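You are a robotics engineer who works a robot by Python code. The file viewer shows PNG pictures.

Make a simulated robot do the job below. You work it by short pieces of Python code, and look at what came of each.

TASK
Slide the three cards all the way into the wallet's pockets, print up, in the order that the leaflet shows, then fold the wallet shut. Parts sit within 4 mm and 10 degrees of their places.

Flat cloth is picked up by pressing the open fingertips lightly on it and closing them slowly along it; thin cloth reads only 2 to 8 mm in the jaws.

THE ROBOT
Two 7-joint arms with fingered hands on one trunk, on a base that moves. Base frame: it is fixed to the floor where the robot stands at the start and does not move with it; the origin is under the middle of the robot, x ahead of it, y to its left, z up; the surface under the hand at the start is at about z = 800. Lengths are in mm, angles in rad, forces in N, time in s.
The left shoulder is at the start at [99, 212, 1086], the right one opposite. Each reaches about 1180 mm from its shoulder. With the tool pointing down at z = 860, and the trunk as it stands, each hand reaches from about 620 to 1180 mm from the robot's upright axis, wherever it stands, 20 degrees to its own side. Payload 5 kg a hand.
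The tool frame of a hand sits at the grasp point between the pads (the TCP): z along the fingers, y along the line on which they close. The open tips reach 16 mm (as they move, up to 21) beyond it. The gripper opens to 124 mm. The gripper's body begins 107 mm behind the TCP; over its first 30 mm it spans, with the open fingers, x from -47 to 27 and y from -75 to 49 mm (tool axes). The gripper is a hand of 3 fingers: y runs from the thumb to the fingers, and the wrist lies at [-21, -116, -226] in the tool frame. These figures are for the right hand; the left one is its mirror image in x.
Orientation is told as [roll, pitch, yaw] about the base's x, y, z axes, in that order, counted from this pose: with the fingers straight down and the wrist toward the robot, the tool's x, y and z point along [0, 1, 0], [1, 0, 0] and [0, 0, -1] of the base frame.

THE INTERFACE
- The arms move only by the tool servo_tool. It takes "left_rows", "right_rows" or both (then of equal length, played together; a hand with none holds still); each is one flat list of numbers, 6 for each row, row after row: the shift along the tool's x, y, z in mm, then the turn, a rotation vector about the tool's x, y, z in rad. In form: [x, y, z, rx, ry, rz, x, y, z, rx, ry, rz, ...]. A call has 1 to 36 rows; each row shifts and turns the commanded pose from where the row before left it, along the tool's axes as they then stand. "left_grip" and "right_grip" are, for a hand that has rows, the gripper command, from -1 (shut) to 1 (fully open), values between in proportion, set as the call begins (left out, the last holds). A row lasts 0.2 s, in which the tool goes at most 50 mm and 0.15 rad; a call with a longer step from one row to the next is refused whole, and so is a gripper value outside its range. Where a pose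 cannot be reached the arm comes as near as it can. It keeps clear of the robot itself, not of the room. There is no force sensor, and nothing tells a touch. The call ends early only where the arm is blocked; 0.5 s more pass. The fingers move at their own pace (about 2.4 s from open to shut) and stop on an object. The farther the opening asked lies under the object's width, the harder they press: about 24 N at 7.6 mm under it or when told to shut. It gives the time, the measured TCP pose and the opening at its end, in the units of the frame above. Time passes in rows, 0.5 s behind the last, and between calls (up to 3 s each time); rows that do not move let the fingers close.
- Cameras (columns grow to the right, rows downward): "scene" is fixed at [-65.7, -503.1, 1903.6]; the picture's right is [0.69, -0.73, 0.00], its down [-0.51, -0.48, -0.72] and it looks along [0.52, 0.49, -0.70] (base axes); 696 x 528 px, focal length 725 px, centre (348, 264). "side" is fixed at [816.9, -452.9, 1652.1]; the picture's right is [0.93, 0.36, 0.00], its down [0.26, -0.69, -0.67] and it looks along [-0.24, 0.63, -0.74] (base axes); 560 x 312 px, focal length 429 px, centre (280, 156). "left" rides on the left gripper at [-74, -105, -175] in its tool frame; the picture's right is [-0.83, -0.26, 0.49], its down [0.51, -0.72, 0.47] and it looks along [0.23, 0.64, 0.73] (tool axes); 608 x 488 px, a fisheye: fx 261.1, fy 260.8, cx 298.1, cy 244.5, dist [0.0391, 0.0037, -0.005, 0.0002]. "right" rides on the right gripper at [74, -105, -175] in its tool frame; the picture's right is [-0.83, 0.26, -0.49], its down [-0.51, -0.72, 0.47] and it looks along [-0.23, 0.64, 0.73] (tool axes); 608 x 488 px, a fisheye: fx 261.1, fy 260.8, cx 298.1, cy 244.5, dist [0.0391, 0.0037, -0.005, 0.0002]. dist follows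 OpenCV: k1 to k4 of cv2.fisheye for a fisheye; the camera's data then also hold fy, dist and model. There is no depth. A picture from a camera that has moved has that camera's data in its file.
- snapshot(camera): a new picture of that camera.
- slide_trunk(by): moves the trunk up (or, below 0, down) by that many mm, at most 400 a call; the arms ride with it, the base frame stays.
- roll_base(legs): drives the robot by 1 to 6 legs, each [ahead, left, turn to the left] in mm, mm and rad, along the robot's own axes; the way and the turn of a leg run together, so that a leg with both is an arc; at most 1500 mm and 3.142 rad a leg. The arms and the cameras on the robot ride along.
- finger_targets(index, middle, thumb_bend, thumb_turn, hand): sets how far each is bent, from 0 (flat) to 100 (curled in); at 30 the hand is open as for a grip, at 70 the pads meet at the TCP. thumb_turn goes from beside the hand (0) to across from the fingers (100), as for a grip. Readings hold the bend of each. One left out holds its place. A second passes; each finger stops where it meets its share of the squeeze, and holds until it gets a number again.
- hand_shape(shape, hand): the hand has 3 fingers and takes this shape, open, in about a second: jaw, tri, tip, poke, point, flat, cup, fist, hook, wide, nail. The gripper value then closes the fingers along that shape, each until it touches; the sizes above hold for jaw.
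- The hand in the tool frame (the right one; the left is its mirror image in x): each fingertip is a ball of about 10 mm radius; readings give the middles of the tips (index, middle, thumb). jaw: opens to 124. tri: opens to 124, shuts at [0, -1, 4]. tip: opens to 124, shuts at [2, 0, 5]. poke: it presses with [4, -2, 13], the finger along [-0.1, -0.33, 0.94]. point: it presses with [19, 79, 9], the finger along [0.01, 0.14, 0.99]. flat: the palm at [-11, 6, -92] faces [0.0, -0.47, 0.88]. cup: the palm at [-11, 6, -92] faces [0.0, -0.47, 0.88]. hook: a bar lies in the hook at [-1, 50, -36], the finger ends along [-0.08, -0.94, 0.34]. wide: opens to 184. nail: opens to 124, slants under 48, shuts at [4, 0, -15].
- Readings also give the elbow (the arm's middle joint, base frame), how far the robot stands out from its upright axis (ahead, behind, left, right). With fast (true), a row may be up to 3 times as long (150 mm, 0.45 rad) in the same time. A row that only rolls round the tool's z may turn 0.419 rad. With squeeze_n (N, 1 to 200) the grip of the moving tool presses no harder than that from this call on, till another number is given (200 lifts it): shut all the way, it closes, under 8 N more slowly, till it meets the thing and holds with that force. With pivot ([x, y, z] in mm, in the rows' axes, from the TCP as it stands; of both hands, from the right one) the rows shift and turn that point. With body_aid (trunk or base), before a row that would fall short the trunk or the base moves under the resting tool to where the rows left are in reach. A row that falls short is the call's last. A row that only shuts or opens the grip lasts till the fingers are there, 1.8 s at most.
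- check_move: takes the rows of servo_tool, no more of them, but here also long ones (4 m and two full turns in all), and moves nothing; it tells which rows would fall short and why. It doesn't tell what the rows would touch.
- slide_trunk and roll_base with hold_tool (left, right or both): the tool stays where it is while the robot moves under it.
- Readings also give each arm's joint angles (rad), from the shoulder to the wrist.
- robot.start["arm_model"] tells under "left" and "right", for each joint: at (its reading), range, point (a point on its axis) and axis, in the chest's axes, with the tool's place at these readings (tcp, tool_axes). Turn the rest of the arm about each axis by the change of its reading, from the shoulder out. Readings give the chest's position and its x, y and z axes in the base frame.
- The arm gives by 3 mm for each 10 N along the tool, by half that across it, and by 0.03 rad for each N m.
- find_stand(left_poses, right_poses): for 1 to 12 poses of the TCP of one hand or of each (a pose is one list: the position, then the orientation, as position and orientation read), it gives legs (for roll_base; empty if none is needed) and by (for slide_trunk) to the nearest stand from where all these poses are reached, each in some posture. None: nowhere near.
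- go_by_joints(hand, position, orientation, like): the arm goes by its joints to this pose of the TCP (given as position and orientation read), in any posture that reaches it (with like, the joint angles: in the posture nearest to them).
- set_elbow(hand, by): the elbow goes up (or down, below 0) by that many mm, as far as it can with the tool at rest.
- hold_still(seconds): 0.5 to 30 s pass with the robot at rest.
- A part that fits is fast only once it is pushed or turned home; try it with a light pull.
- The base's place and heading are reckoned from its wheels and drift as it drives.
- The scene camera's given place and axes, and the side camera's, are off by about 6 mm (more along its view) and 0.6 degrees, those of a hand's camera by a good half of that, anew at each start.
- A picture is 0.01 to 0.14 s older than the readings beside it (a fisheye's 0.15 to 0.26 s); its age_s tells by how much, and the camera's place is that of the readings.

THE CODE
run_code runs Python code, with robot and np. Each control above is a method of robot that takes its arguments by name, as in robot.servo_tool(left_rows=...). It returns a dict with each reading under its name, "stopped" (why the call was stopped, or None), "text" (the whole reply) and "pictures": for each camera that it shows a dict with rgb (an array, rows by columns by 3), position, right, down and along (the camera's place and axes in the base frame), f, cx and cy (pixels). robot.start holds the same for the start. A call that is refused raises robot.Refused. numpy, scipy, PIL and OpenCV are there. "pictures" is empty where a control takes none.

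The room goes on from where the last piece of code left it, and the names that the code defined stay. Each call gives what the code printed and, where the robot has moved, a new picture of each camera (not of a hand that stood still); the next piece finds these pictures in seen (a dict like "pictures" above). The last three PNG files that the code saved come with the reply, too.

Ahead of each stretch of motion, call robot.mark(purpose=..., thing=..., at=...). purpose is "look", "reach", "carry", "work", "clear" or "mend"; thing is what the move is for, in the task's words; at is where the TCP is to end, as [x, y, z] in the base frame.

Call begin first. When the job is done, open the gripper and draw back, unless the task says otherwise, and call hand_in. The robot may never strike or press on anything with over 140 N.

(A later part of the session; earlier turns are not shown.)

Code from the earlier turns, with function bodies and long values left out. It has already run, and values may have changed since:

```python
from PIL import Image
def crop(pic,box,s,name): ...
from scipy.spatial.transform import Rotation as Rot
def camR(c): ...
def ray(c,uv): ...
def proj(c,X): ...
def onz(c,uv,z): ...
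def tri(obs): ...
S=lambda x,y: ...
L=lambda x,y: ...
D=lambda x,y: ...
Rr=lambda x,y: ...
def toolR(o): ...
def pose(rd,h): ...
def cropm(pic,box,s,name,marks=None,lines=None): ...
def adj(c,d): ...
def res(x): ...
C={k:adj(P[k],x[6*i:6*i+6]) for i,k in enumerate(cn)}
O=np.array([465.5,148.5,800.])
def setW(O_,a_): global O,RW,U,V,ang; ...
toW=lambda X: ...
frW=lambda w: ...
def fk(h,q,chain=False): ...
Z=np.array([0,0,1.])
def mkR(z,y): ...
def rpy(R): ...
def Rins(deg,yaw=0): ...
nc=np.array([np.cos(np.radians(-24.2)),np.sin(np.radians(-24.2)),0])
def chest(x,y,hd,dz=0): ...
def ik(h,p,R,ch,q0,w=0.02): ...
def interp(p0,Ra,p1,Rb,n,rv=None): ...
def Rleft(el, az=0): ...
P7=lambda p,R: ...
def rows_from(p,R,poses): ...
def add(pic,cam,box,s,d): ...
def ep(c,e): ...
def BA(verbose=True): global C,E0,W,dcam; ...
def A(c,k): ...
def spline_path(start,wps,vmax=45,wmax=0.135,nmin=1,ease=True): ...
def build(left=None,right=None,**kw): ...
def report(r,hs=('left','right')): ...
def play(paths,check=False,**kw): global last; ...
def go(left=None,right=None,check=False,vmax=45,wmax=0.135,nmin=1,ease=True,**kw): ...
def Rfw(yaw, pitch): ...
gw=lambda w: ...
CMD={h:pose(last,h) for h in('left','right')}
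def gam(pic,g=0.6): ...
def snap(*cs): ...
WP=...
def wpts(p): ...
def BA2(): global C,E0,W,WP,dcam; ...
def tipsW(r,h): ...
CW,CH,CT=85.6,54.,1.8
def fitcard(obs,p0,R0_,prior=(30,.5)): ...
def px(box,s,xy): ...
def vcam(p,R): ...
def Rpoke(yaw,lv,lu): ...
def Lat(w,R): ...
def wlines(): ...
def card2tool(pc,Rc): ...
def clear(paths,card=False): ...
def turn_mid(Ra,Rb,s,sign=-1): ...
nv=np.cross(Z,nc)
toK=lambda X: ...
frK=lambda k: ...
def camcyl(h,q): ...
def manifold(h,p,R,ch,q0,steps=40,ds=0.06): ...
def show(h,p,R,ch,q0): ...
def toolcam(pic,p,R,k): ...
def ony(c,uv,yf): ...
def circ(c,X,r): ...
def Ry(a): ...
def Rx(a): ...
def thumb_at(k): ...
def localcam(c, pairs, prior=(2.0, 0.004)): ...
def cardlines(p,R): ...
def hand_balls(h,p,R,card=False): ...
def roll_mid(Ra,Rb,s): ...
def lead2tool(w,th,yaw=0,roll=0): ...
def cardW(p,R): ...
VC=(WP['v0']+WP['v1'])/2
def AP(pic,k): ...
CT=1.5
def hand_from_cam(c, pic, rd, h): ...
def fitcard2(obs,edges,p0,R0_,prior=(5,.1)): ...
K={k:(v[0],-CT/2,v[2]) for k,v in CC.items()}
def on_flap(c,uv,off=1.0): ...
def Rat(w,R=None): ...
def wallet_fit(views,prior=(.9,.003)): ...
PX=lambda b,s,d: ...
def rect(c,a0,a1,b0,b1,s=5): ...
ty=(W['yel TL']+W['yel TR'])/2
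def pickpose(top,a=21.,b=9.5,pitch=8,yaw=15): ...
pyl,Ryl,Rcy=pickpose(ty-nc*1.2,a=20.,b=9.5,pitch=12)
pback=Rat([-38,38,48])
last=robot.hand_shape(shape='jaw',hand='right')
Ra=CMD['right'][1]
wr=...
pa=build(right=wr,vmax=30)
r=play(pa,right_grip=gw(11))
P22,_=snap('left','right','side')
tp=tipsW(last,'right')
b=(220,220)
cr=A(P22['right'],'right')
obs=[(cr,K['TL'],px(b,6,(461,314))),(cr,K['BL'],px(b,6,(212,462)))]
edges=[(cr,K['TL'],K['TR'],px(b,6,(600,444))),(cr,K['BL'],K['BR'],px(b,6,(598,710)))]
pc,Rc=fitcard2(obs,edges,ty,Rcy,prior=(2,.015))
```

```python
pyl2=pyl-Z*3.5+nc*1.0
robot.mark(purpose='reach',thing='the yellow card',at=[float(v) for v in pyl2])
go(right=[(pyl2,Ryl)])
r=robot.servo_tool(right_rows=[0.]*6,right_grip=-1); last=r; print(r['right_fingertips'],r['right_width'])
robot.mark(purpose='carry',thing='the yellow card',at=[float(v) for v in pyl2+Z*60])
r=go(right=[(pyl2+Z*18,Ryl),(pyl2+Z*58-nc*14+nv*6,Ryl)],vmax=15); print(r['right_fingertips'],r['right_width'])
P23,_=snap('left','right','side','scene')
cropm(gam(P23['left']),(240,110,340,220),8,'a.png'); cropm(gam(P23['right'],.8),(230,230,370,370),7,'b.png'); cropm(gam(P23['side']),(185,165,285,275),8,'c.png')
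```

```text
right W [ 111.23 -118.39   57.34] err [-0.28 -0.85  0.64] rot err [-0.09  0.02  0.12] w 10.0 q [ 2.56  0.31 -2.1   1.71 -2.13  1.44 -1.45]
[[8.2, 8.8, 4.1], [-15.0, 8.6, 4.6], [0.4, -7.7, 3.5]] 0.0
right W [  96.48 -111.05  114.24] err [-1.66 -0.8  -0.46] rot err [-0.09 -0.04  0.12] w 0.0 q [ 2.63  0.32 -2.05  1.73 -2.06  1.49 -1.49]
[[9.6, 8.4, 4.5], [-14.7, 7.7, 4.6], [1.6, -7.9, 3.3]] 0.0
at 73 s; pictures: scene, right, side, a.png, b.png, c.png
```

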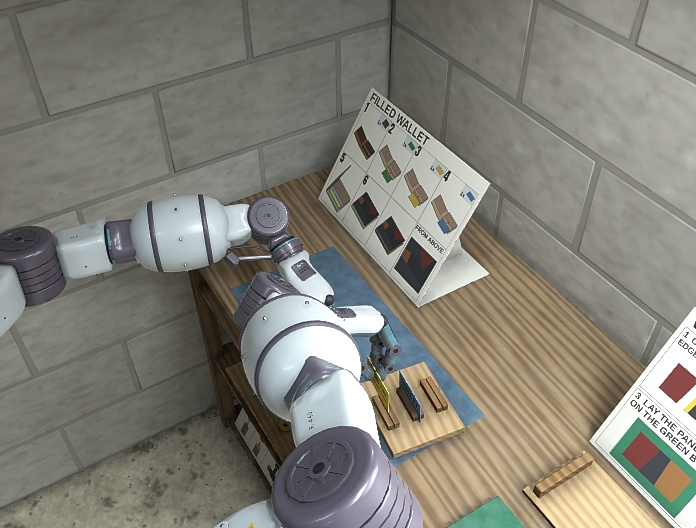

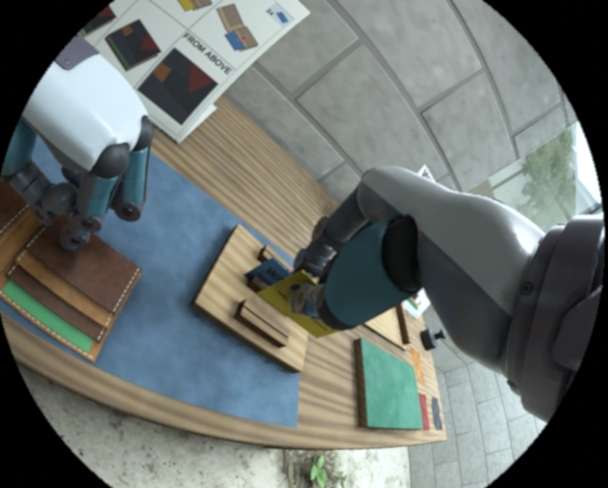

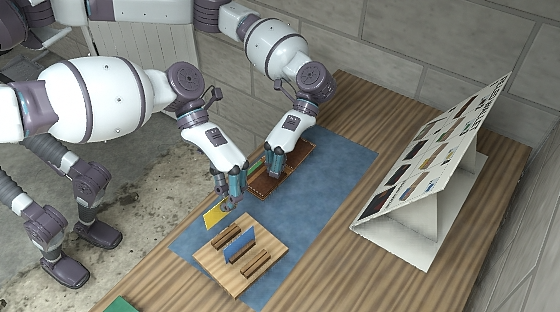

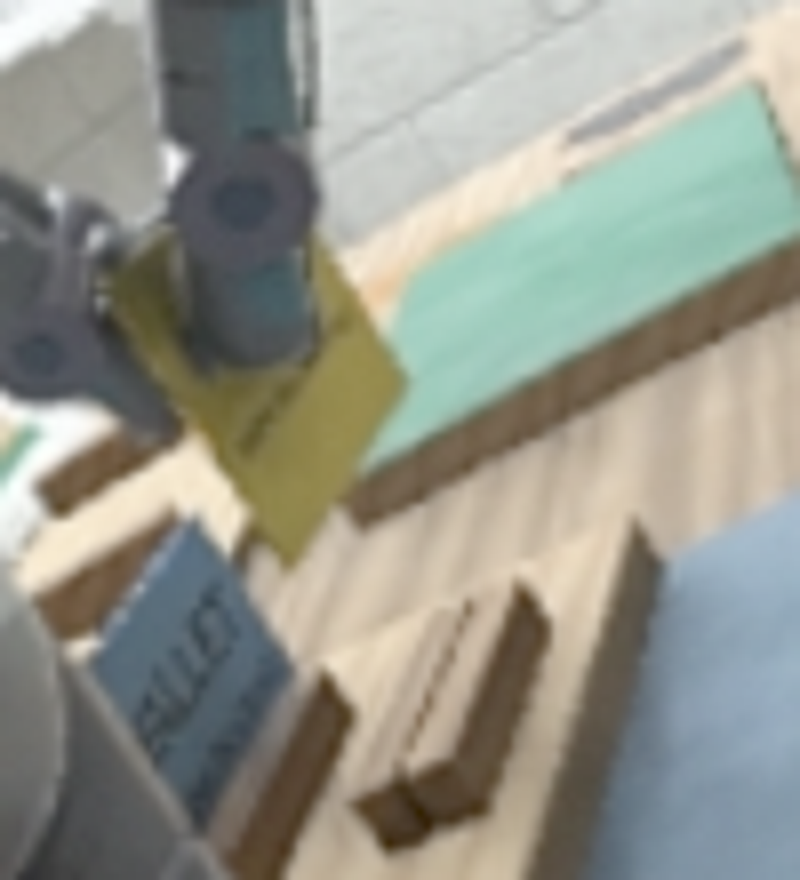

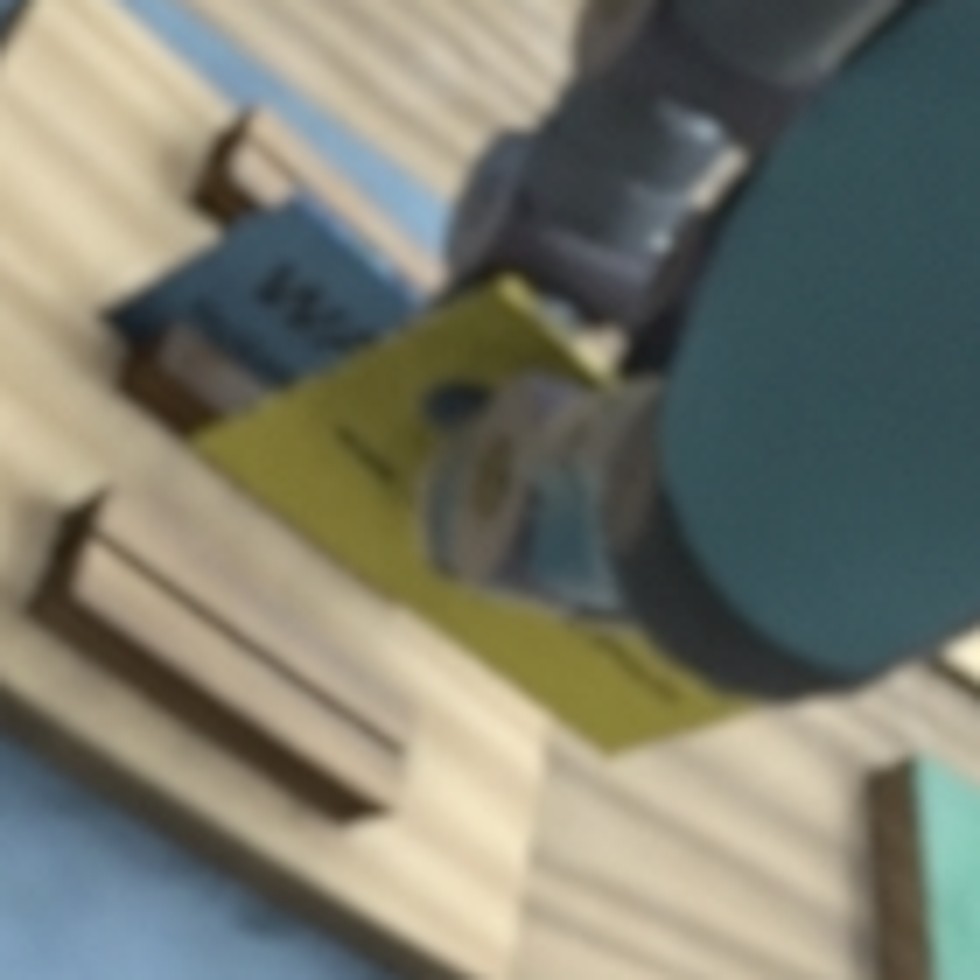

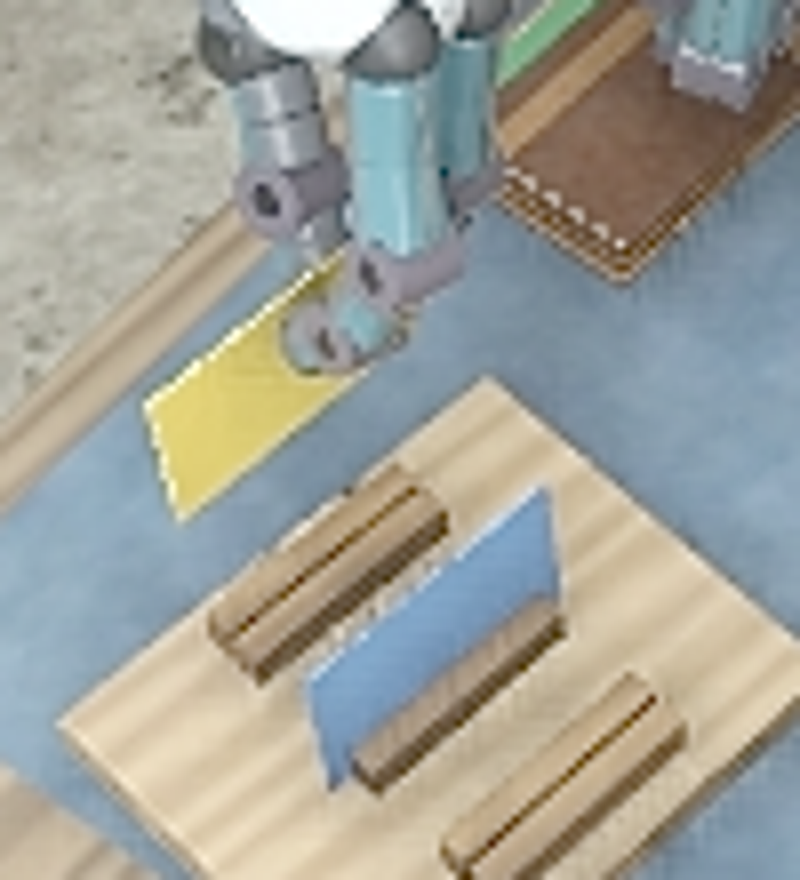

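```python
pT,RT=pose(last,'right'); cr=A(P23['right'],'right'); cl=A(P23['left'],'left')
obs=[(cr,K[k],px((230,230),7,v)) for k,v in dict(TL=(503,278),BL=(187,440),BR=(611,758)).items()]
obs+=[(cl,K[k],px((240,110),8,v)) for k,v in dict(TL=(103,290),BL=(287,570),BR=(408,380)).items()]
obs+=[(C['side'],(x,CT/2,z),px((185,165),8,v)) for (x,z),v in [((-CW/2,0),(141,403)),((-CW/2,CH),(181,525))]]
pI0=Ryl.T@(ty-pyl2); RI0=Ryl.T@Rcy
pc,Rc=fitcard(obs,pT+RT@pI0,RT@RI0); print('all',RT.T@(pc-pT),np.degrees(Rot.from_matrix(RT.T@Rc).as_rotvec()))
pIH,RIH=RT.T@(pc-pT),RT.T@Rc
print('tips in card',(np.array(last['right_fingertips'])-pIH)@RIH)
H_=WP['h']; U1=WP['u1']; DU=WP['du']
for th in(25,27,29):
    p,R=lead2tool([U1+DU+2,VC,H_-1],th); print(th,'tips',toW(p+np.array(last['right_fingertips'])@R.T).round(1).tolist(),'mDIP',toW(p+R@[-16,26,-5]),'iDIP',toW(p+R@[8,13,-14]))
```

```text
res px [-1.7  0.1  0.2 -0.6 -0.   0.  -0.2 -1.7  0.2 -0.1  0.7 -1.7  0.9  1.  -0.   0.9]
all [-24.03   3.26  -6.85] [ 9.47 14.84  2.07]
tips in card [[29.92  6.49 18.68]
 [ 6.38  6.16 12.62]
 [21.57 -9.67 18.05]]
25 tips [[-3.9, 20.7, 12.6], [-9.2, 44.2, 15.5], [2.4, 29.1, 27.5]] mDIP [-27.39  42.05   5.77] iDIP [-21.5   17.33  19.2 ]
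27 tips [[-3.5, 20.7, 13.8], [-8.8, 44.2, 16.8], [3.3, 29.1, 28.5]] mDIP [-27.25  42.05   7.79] iDIP [-20.9   17.33  21.01]
29 tips [[-3.1, 20.7, 15.0], [-8.2, 44.2, 18.2], [4.2, 29.1, 29.4]] mDIP [-27.05  42.05   9.81] iDIP [-20.23  17.33  22.8 ]
at 73 s; pictures: none, as the robot has not moved
```

```python
ppre,Rpre=lead2tool([U1+5.5,VC,H_+6.5],27,roll=1.2)
Ra=CMD['right'][1]
wr=[(frW([62,-80,122]),roll_mid(Ra,Rpre,.28)),(frW([22,-35,112]),roll_mid(Ra,Rpre,.62)),(ppre+[0,0,42]-V*10,roll_mid(Ra,Rpre,.92)),(ppre+[0,0,14],Rpre),(ppre,Rpre)]
pa=build(right=wr,vmax=22,wmax=.135); clear(pa,True)
print([round(min(v[2] for v in cardW(*q).values())) for q in pa['right']])
play(pa,check=True)
```

```text
hand-hand, left low, right low, over cards [(110, 8, 71, 3), (106, 8, 70, 78), (100, 8, 67, 80), (95, 8, 65, 80), (91, 8, 62, 79), (87, 8, 60, 127), (83, 8, 58, None), (80, 8, 56, None), (77, 8, 54, None), (74, 8, 53, None), (72, 8, 52, None), (70, 8, 51, None), (68, 8, 50, None), (67, 8, 50, None), (65, 8, 50, None), (64, 8, 51, None), (63, 8, 51, None), (62, 8, 51, None), (58, 8, 50, None), (56, 8, 49, None), (55, 8, 46, None), (51, 8, 43, None), (45, 8, 38, None), (38, 8, 27, None), (39, 8, 15, None), (42, 8, 8, None)]
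[73, 72, 69, 67, 64, 62, 60, 58, 56, 55, 53, 52, 52, 52, 52, 53, 53, 52, 52, 50, 48, 44, 39, 28, 16, 9]
26 every row is in reach
right fingertips at the last pose, as now bent (base frame): [[465.0, 174.0, 826.0], [468.0, 199.0, 828.0], [475.0, 181.0, 841.0]]
at 73 s; pictures: scene, side
```

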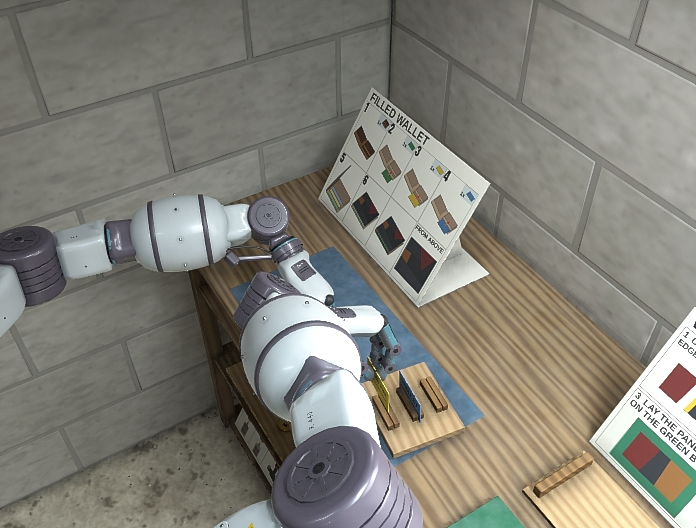

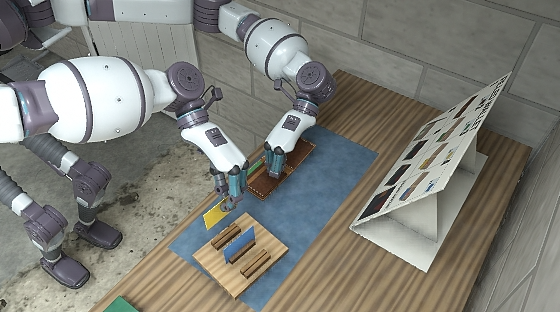

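```python
wr=[(frW([74,-80,122]),roll_mid(Ra,Rpre,.28)),(frW([42,-38,110]),roll_mid(Ra,Rpre,.64)),(ppre+[0,0,40]-V*12+U*4,roll_mid(Ra,Rpre,.93)),(ppre+[0,0,14],Rpre),(ppre,Rpre)]
pa=build(right=wr,vmax=22,wmax=.135); clear(pa,True)
robot.mark(purpose='carry',thing='the yellow card',at=[float(v) for v in ppre])
r=play(pa); print(r['right_fingertips'],camcyl('right',np.array(r['right_joint angles'])))
P24,_=snap('left','right')
cropm(gam(P24['left']),(315,215,460,365),8,'a.png')
cropm(gam(P24['right'],.8),(195,245,365,395),7,'b.png')
```

```text
hand-hand, left low, right low, over cards [(110, 8, 71, 3), (106, 8, 70, 32), (100, 8, 67, 80), (95, 8, 65, 80), (90, 8, 62, 79), (86, 8, 60, 78), (82, 8, 58, 126), (78, 8, 56, None), (76, 8, 54, None), (73, 8, 53, None), (71, 8, 51, None), (69, 8, 50, None), (67, 8, 50, None), (65, 8, 50, None), (63, 8, 50, None), (58, 8, 50, None), (51, 8, 51, None), (48, 8, 51, None), (48, 8, 50, None), (50, 8, 49, None), (51, 8, 46, None), (47, 8, 43, None), (41, 8, 39, None), (38, 8, 27, None), (39, 8, 15, None), (42, 8, 8, None)]
right W [-14.77  31.39  31.54] err [-1.31  1.62 -0.59] rot err [-0.23  0.09  0.12] w 0.0 q [ 2.22  0.26 -1.64  1.74 -1.85  1.4   1.51]
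[[5.0, 7.9, 4.9], [-16.3, 7.2, 4.2], [-0.9, -7.7, 2.6]] (85, 68)
at 78 s; pictures: scene, right, side, a.png, b.png
```

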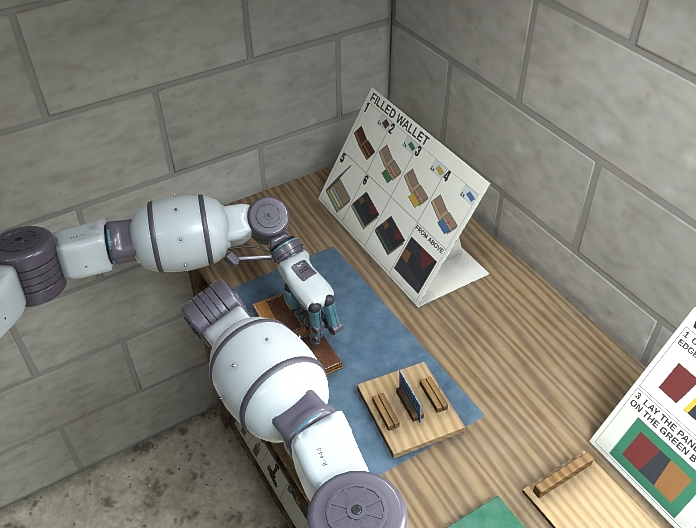

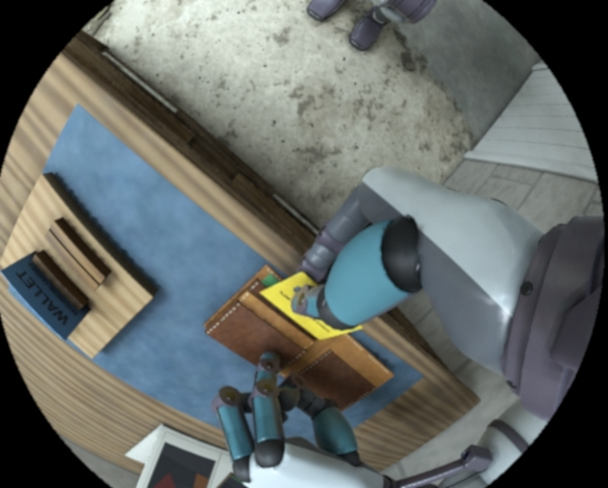

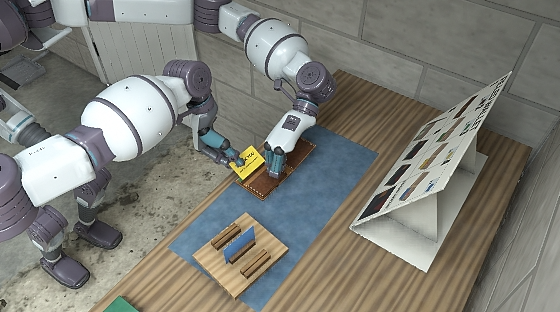

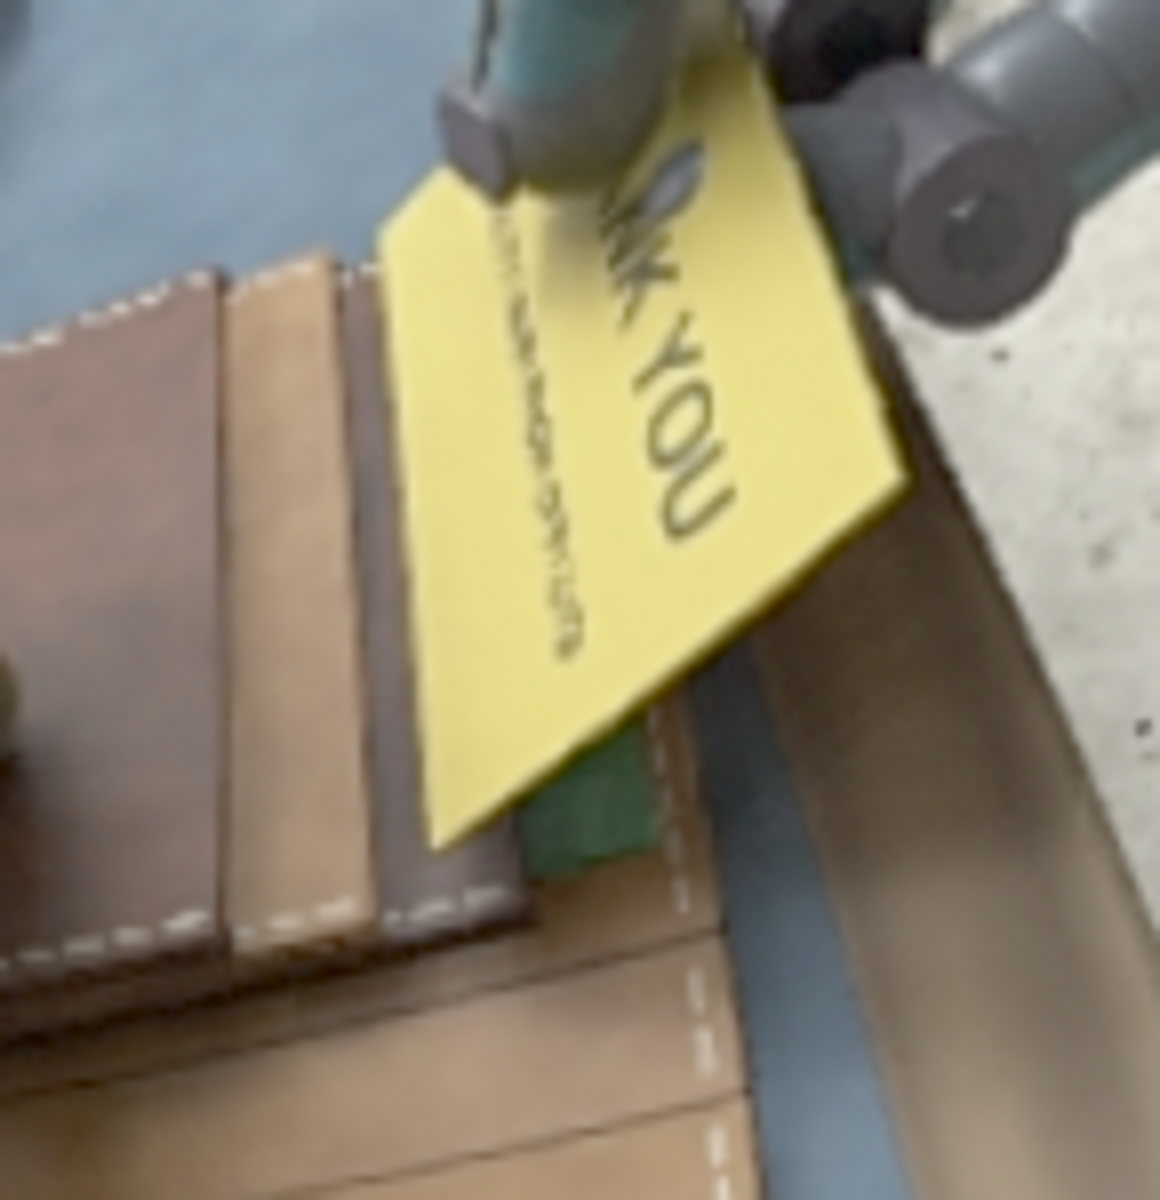

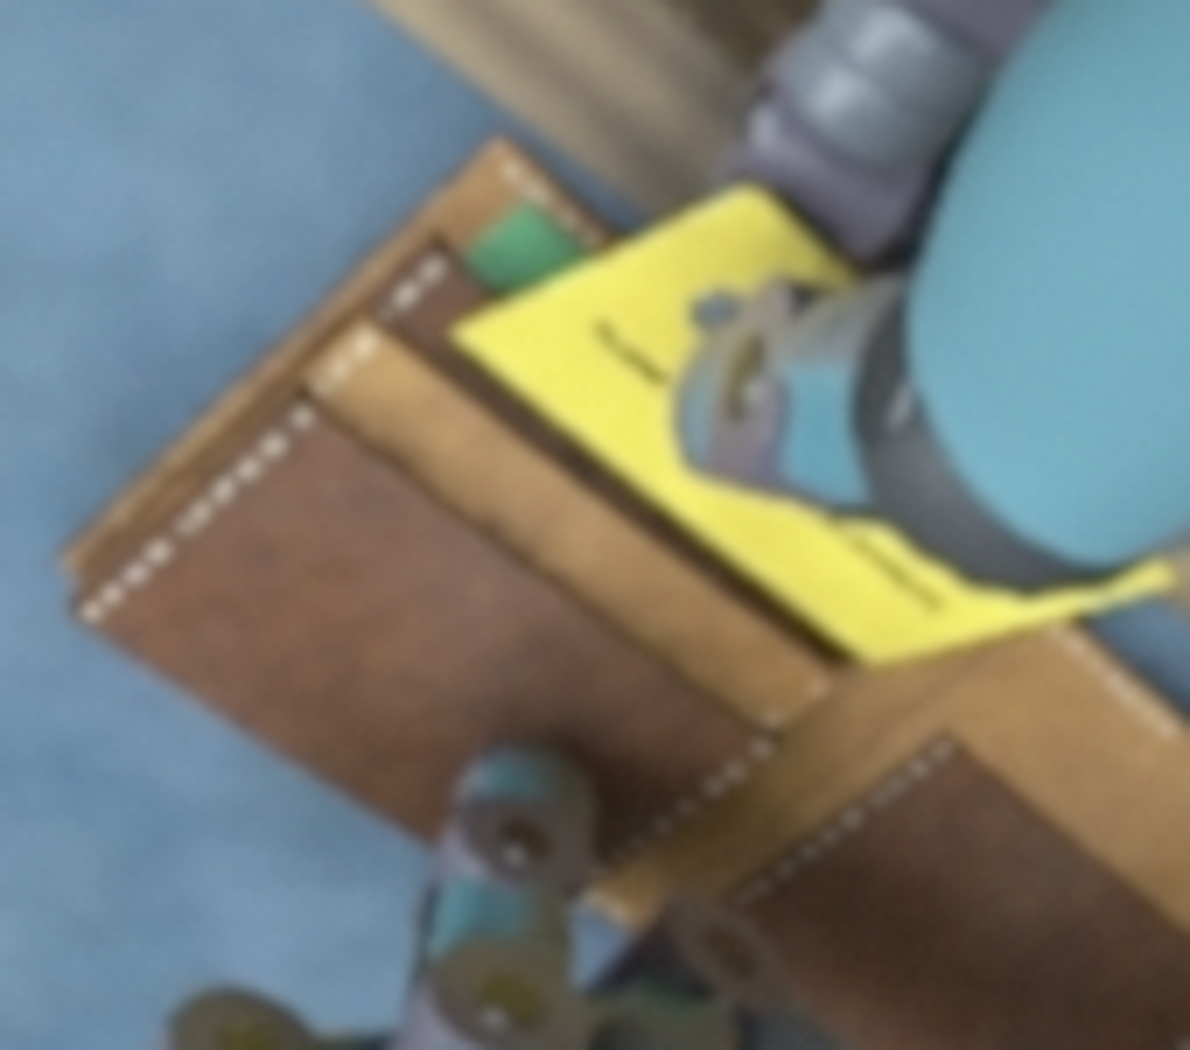

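```python
bl,br=(315,215),(195,245)
wl_pts={'top pocket near R':(216,262),'mid pocket near R':(329,246),'top pocket near L':(220,929),'mid pocket near L':(373,916),'low pocket near L':(524,903),'sp L out':(535,927),'hinge1 near':(721,932),'hinge2 near':(746,1091)}
wr_pts={'base near R':(499,134),'base far R':(57,560),'top pocket far R':(75,616),'top pocket near R':(304,397),'mid pocket near R':(371,319),'low pocket near R':(442,247),'top pocket near L':(782,738),'mid pocket near L':(838,676),'flap pocket':(950,733)}
cl,cr=wallet_fit([(A(P24['left'],'left'),PX(bl,8,wl_pts)),(A(P24['right'],'right'),PX(br,7,wr_pts))])
obs=[(cl,K[k],px(bl,8,v)) for k,v in dict(BL=(376,232),BR=(432,852),TR=(910,475)).items()]
obs+=[(cr,K[k],px(br,7,v)) for k,v in dict(BL=(444,331),BR=(876,668),TL=(748,181),TR=(1184,577)).items()]
print('BL',toW(tri([(obs[0][0],obs[0][2]),(obs[3][0],obs[3][2])])[0]),'BR',toW(tri([(obs[1][0],obs[1][2]),(obs[4][0],obs[4][2])])[0]))
pT,RT=CMD['right']
pc,Rc=fitcard2(obs,[],pT+RT@pIH,RT@RIH)
print('by CMD',cardW(*CMD['right']))
p,R=hand_from_cam(cr,P24['right'],last,'right'); print('right tcp by picture',toW(p),'cmd',toW(CMD['right'][0]))
print('green TR',toW(onz(cl,px(bl,8,(657,843)),O[2]+1.5)),'TL',toW(onz(cr,px(br,7,(527,200)),O[2]+1.5)))
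```

```text
wallet moved [0.28 0.95 0.  ] 0.53 rms 0.65
BL [20.98  9.79 12.02] BR [21.26 96.44 12.89]
res px [ 0.1  0.2 -0.2 -0.4  0.1  0.   0.9  0.2 -0.  -0.4 -0.   0.1 -0.3 -0.1]
{'TL': array([-27.34,  10.64,  37.05]), 'TR': array([-26.81,  96.24,  37.6 ]), 'BL': array([19.93, 10.51, 10.95]), 'BR': array([20.46, 96.11, 11.5 ])} slope 28.9
by CMD {'TL': array([-27.37,   8.08,  35.78]), 'TR': array([-26.58,  93.66,  33.98]), 'BL': array([20.74,  7.13, 11.27]), 'BR': array([21.53, 92.7 ,  9.47])}
right tcp by picture [-14.19  30.77  31.83] cmd [-13.94  29.39  32.13]
green TR [ 3.92 93.91  1.5 ] TL [3.66 8.41 1.5 ]
at 78 s; pictures: none, as the robot has not moved
```

```python
pcm=pc+U*0.4-V*0.1
pIH,RIH=CMD['right'][1].T@(pcm-CMD['right'][0]),CMD['right'][1].T@Rc
wr=[lead2tool([21.5,VC+.2,H_+2.2],27.5,roll=1.2),lead2tool([23.5,VC+.2,H_-1.0],27.5,roll=1.2),lead2tool([30.7,VC+.2,H_-1.2],27.5,roll=1.2)]
p,R=wr[-1]; print('tips',toW(p+np.array(last['right_fingertips'])@R.T).round(1).tolist(),'mDIP',toW(p+R@[-16,26,-5]))
pa=build(right=wr,vmax=2.5)
robot.mark(purpose='work',thing='the yellow card',at=[float(v) for v in wr[-1][0]])
r=play(pa); print(r['right_fingertips'])
P25,_=snap('left','right')
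cropm(gam(P25['left']),(315,215,460,365),8,'a.png')
cropm(gam(P25['right'],.8),(195,245,365,395),7,'b.png')
```

```text
tips [[-3.7, 22.8, 13.8], [-8.8, 43.4, 15.9], [2.0, 29.5, 28.2]] mDIP [-26.68  39.33   5.83]
right W [-5.57 27.26 24.24] err [-1.37 -0.09  0.87] rot err [0.15 0.11 0.42] w 0.0 q [ 2.22  0.26 -1.66  1.73 -1.87  1.4   1.49]
[[6.3, 8.4, 4.3], [-16.3, 7.2, 4.2], [-0.9, -7.7, 2.6]]
at 80 s; pictures: scene, right, side, a.png, b.png
```

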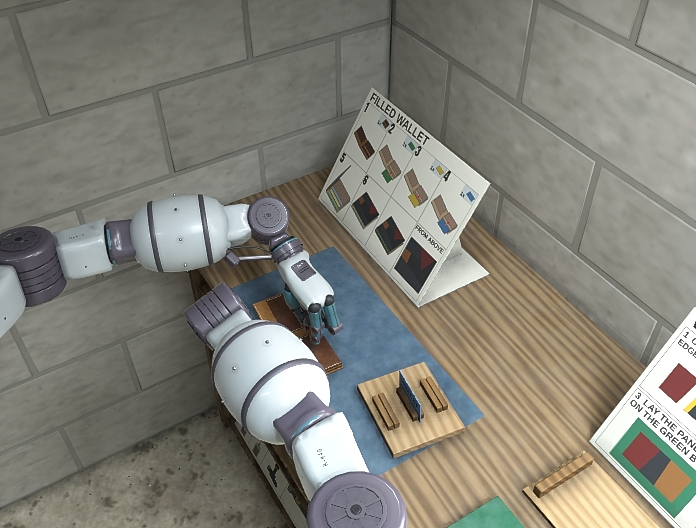

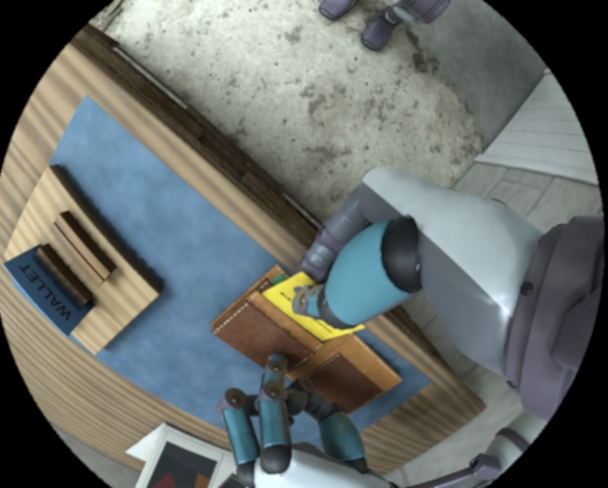

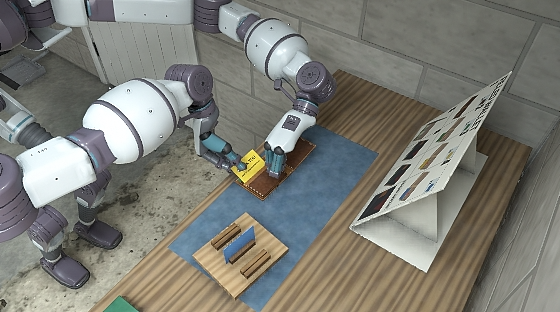

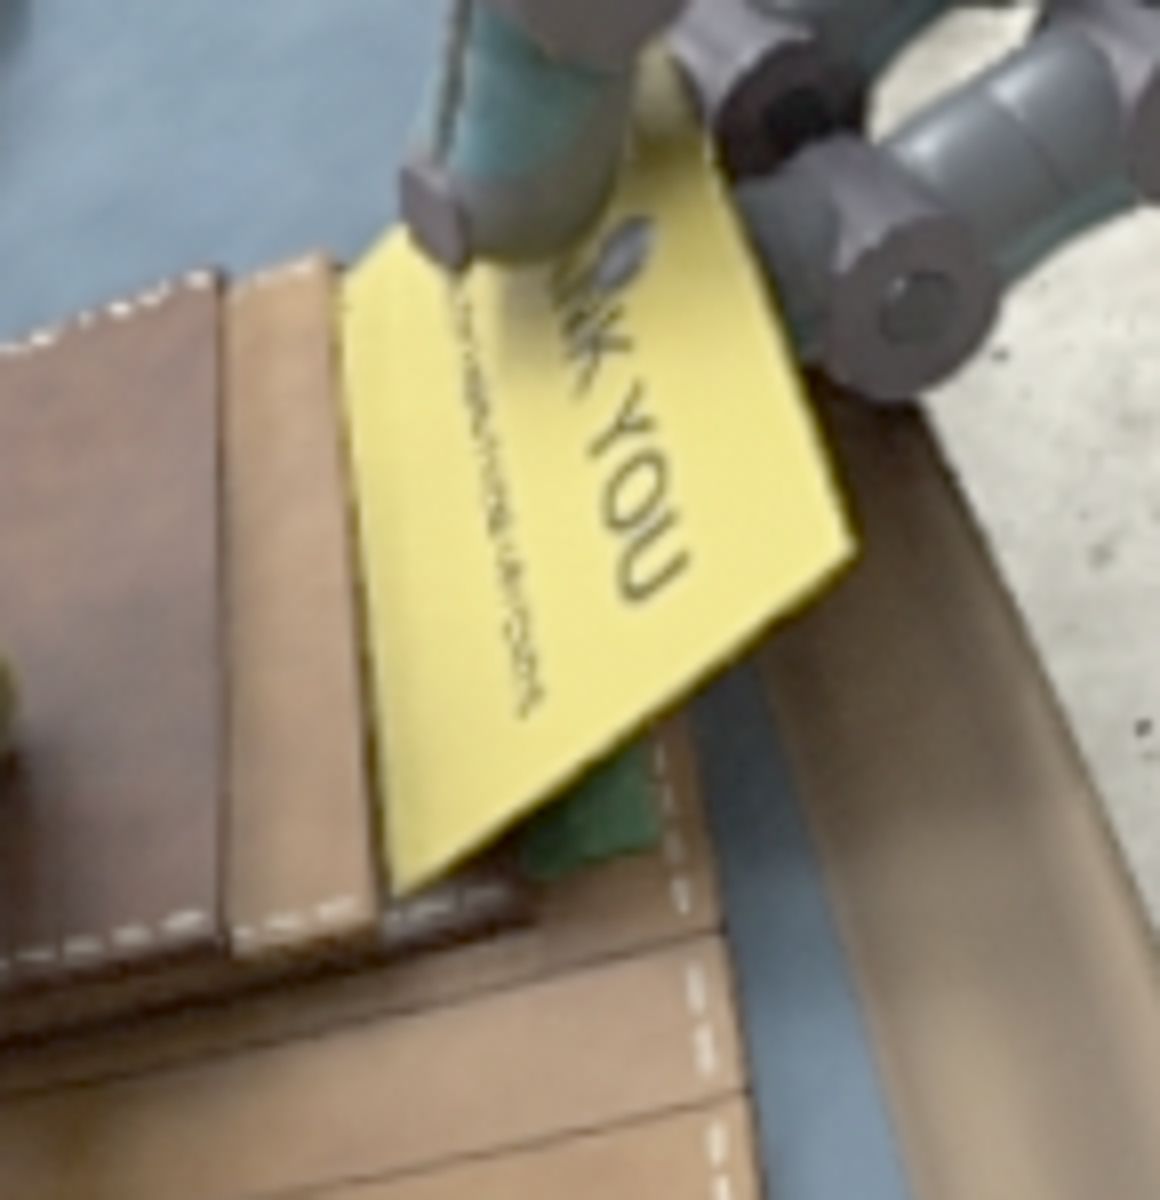

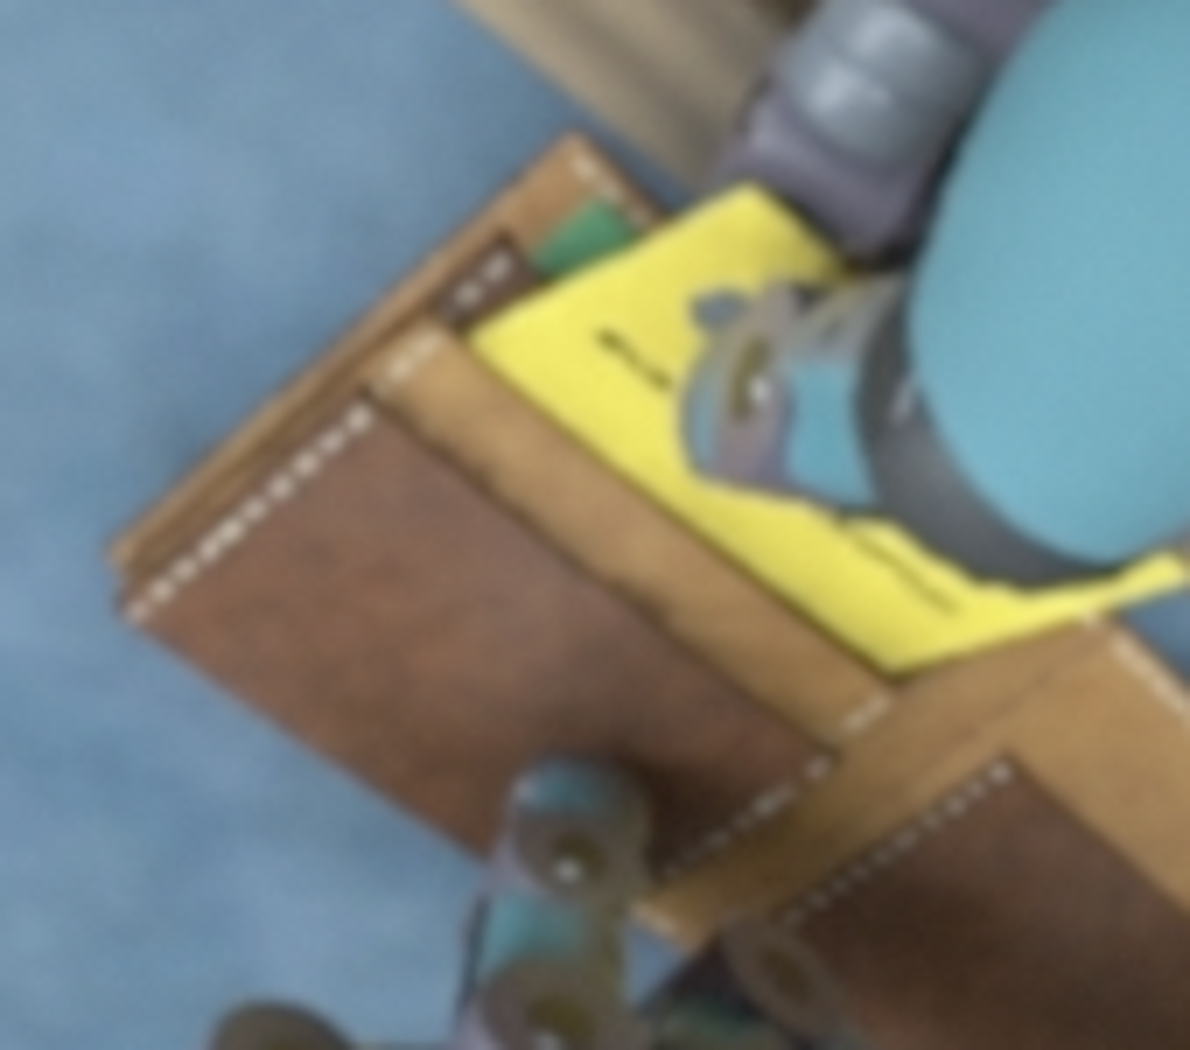

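```python
wr_pts={'base near R':(578,129),'base far R':(105,555),'top pocket far R':(120,617),'top pocket near R':(364,395),'mid pocket near R':(437,320),'low pocket near R':(510,244),'top pocket near L':(838,759),'mid pocket near L':(897,695),'flap pocket':(1010,752)}
cl,cr=wallet_fit([(A(P25['left'],'left'),PX(bl,8,wl_pts)),(A(P25['right'],'right'),PX(br,7,wr_pts))])
obs=[(cl,K[k],px(bl,8,v)) for k,v in dict(TR=(858,543),BR=(392,893)).items()]
obs+=[(cr,K[k],px(br,7,v)) for k,v in dict(TL=(750,179),TR=(1198,572)).items()]
edges=[(cl,K['TL'],K['BL'],px(bl,8,(345,272))),(cl,K['TR'],K['TL'],px(bl,8,(705,160))),(cr,K['TL'],K['BL'],px(br,7,(466,336))),(cr,K['TR'],K['BR'],px(br,7,(898,673)))]
pT,RT=CMD['right']
pc,Rc=fitcard2(obs,edges,pT+RT@pIH,RT@RIH)
print('by CMD',cardW(*CMD['right']))
p,R=hand_from_cam(cr,P25['right'],last,'right'); print('right tcp by picture',toW(p),'cmd',toW(CMD['right'][0]))
a=cropm(gam(P25['left']),(350,290,390,340),18,None); b=cropm(gam(P25['left']),(340,235,380,285),18,None)
im=Image.new('RGB',(1440,900)); im.paste(a,(0,0)); im.paste(b,(720,0)); im.save('a.png')
```

```text
wallet moved [ 0.58 -0.24  0.  ] -0.13 rms 0.72
res px [ 0.1 -0.1 -0.2 -0.1 -0.1  0.2 -0.4  0.1  0.3 -1.3  0.4 -0.4]
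{'TL': array([-18.98,   7.28,  28.25]), 'TR': array([-21.55,  92.84,  28.68]), 'BL': array([29.28,  8.86,  4.08]), 'BR': array([26.71, 94.42,  4.51])} slope 26.6
by CMD {'TL': array([-17.69,   8.65,  28.5 ]), 'TR': array([-17.88,  94.23,  26.7 ]), 'BL': array([30.21,  8.24,  3.57]), 'BR': array([30.02, 93.82,  1.77])}
right tcp by picture [-6.   27.54 24.57] cmd [-4.73 27.47 23.37]
at 80 s; pictures: a.png
```

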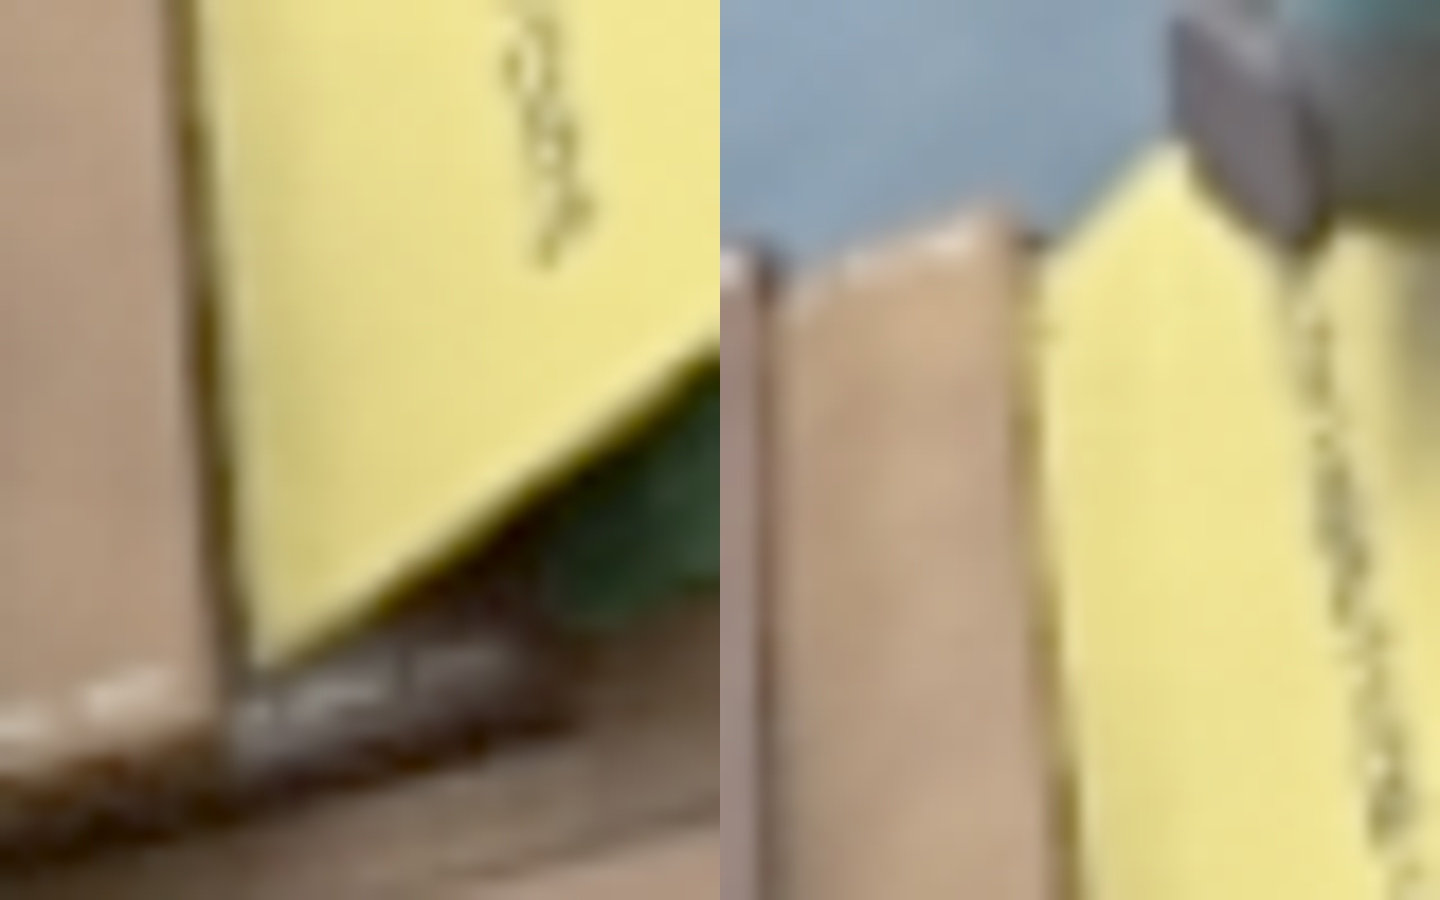

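```python
wr=[lead2tool([32.4,VC-.6,H_-0.8],27.5,yaw=-1.9,roll=0.4)]
r=go(right=wr,nmin=3)
P26,_=snap('left','right')
cropm(gam(P26['left']),(315,215,460,365),8,'a.png')
cropm(gam(P26['right'],.8),(200,245,370,395),7,'b.png')
```

```text
right W [-3.1  26.27 23.84] err [ 0.17 -1.17  0.41] rot err [-0.14 -0.19  0.3 ] w 0.0 q [ 2.22  0.25 -1.66  1.72 -1.88  1.4   1.53]
at 81 s; pictures: scene, side, a.png, b.png
```

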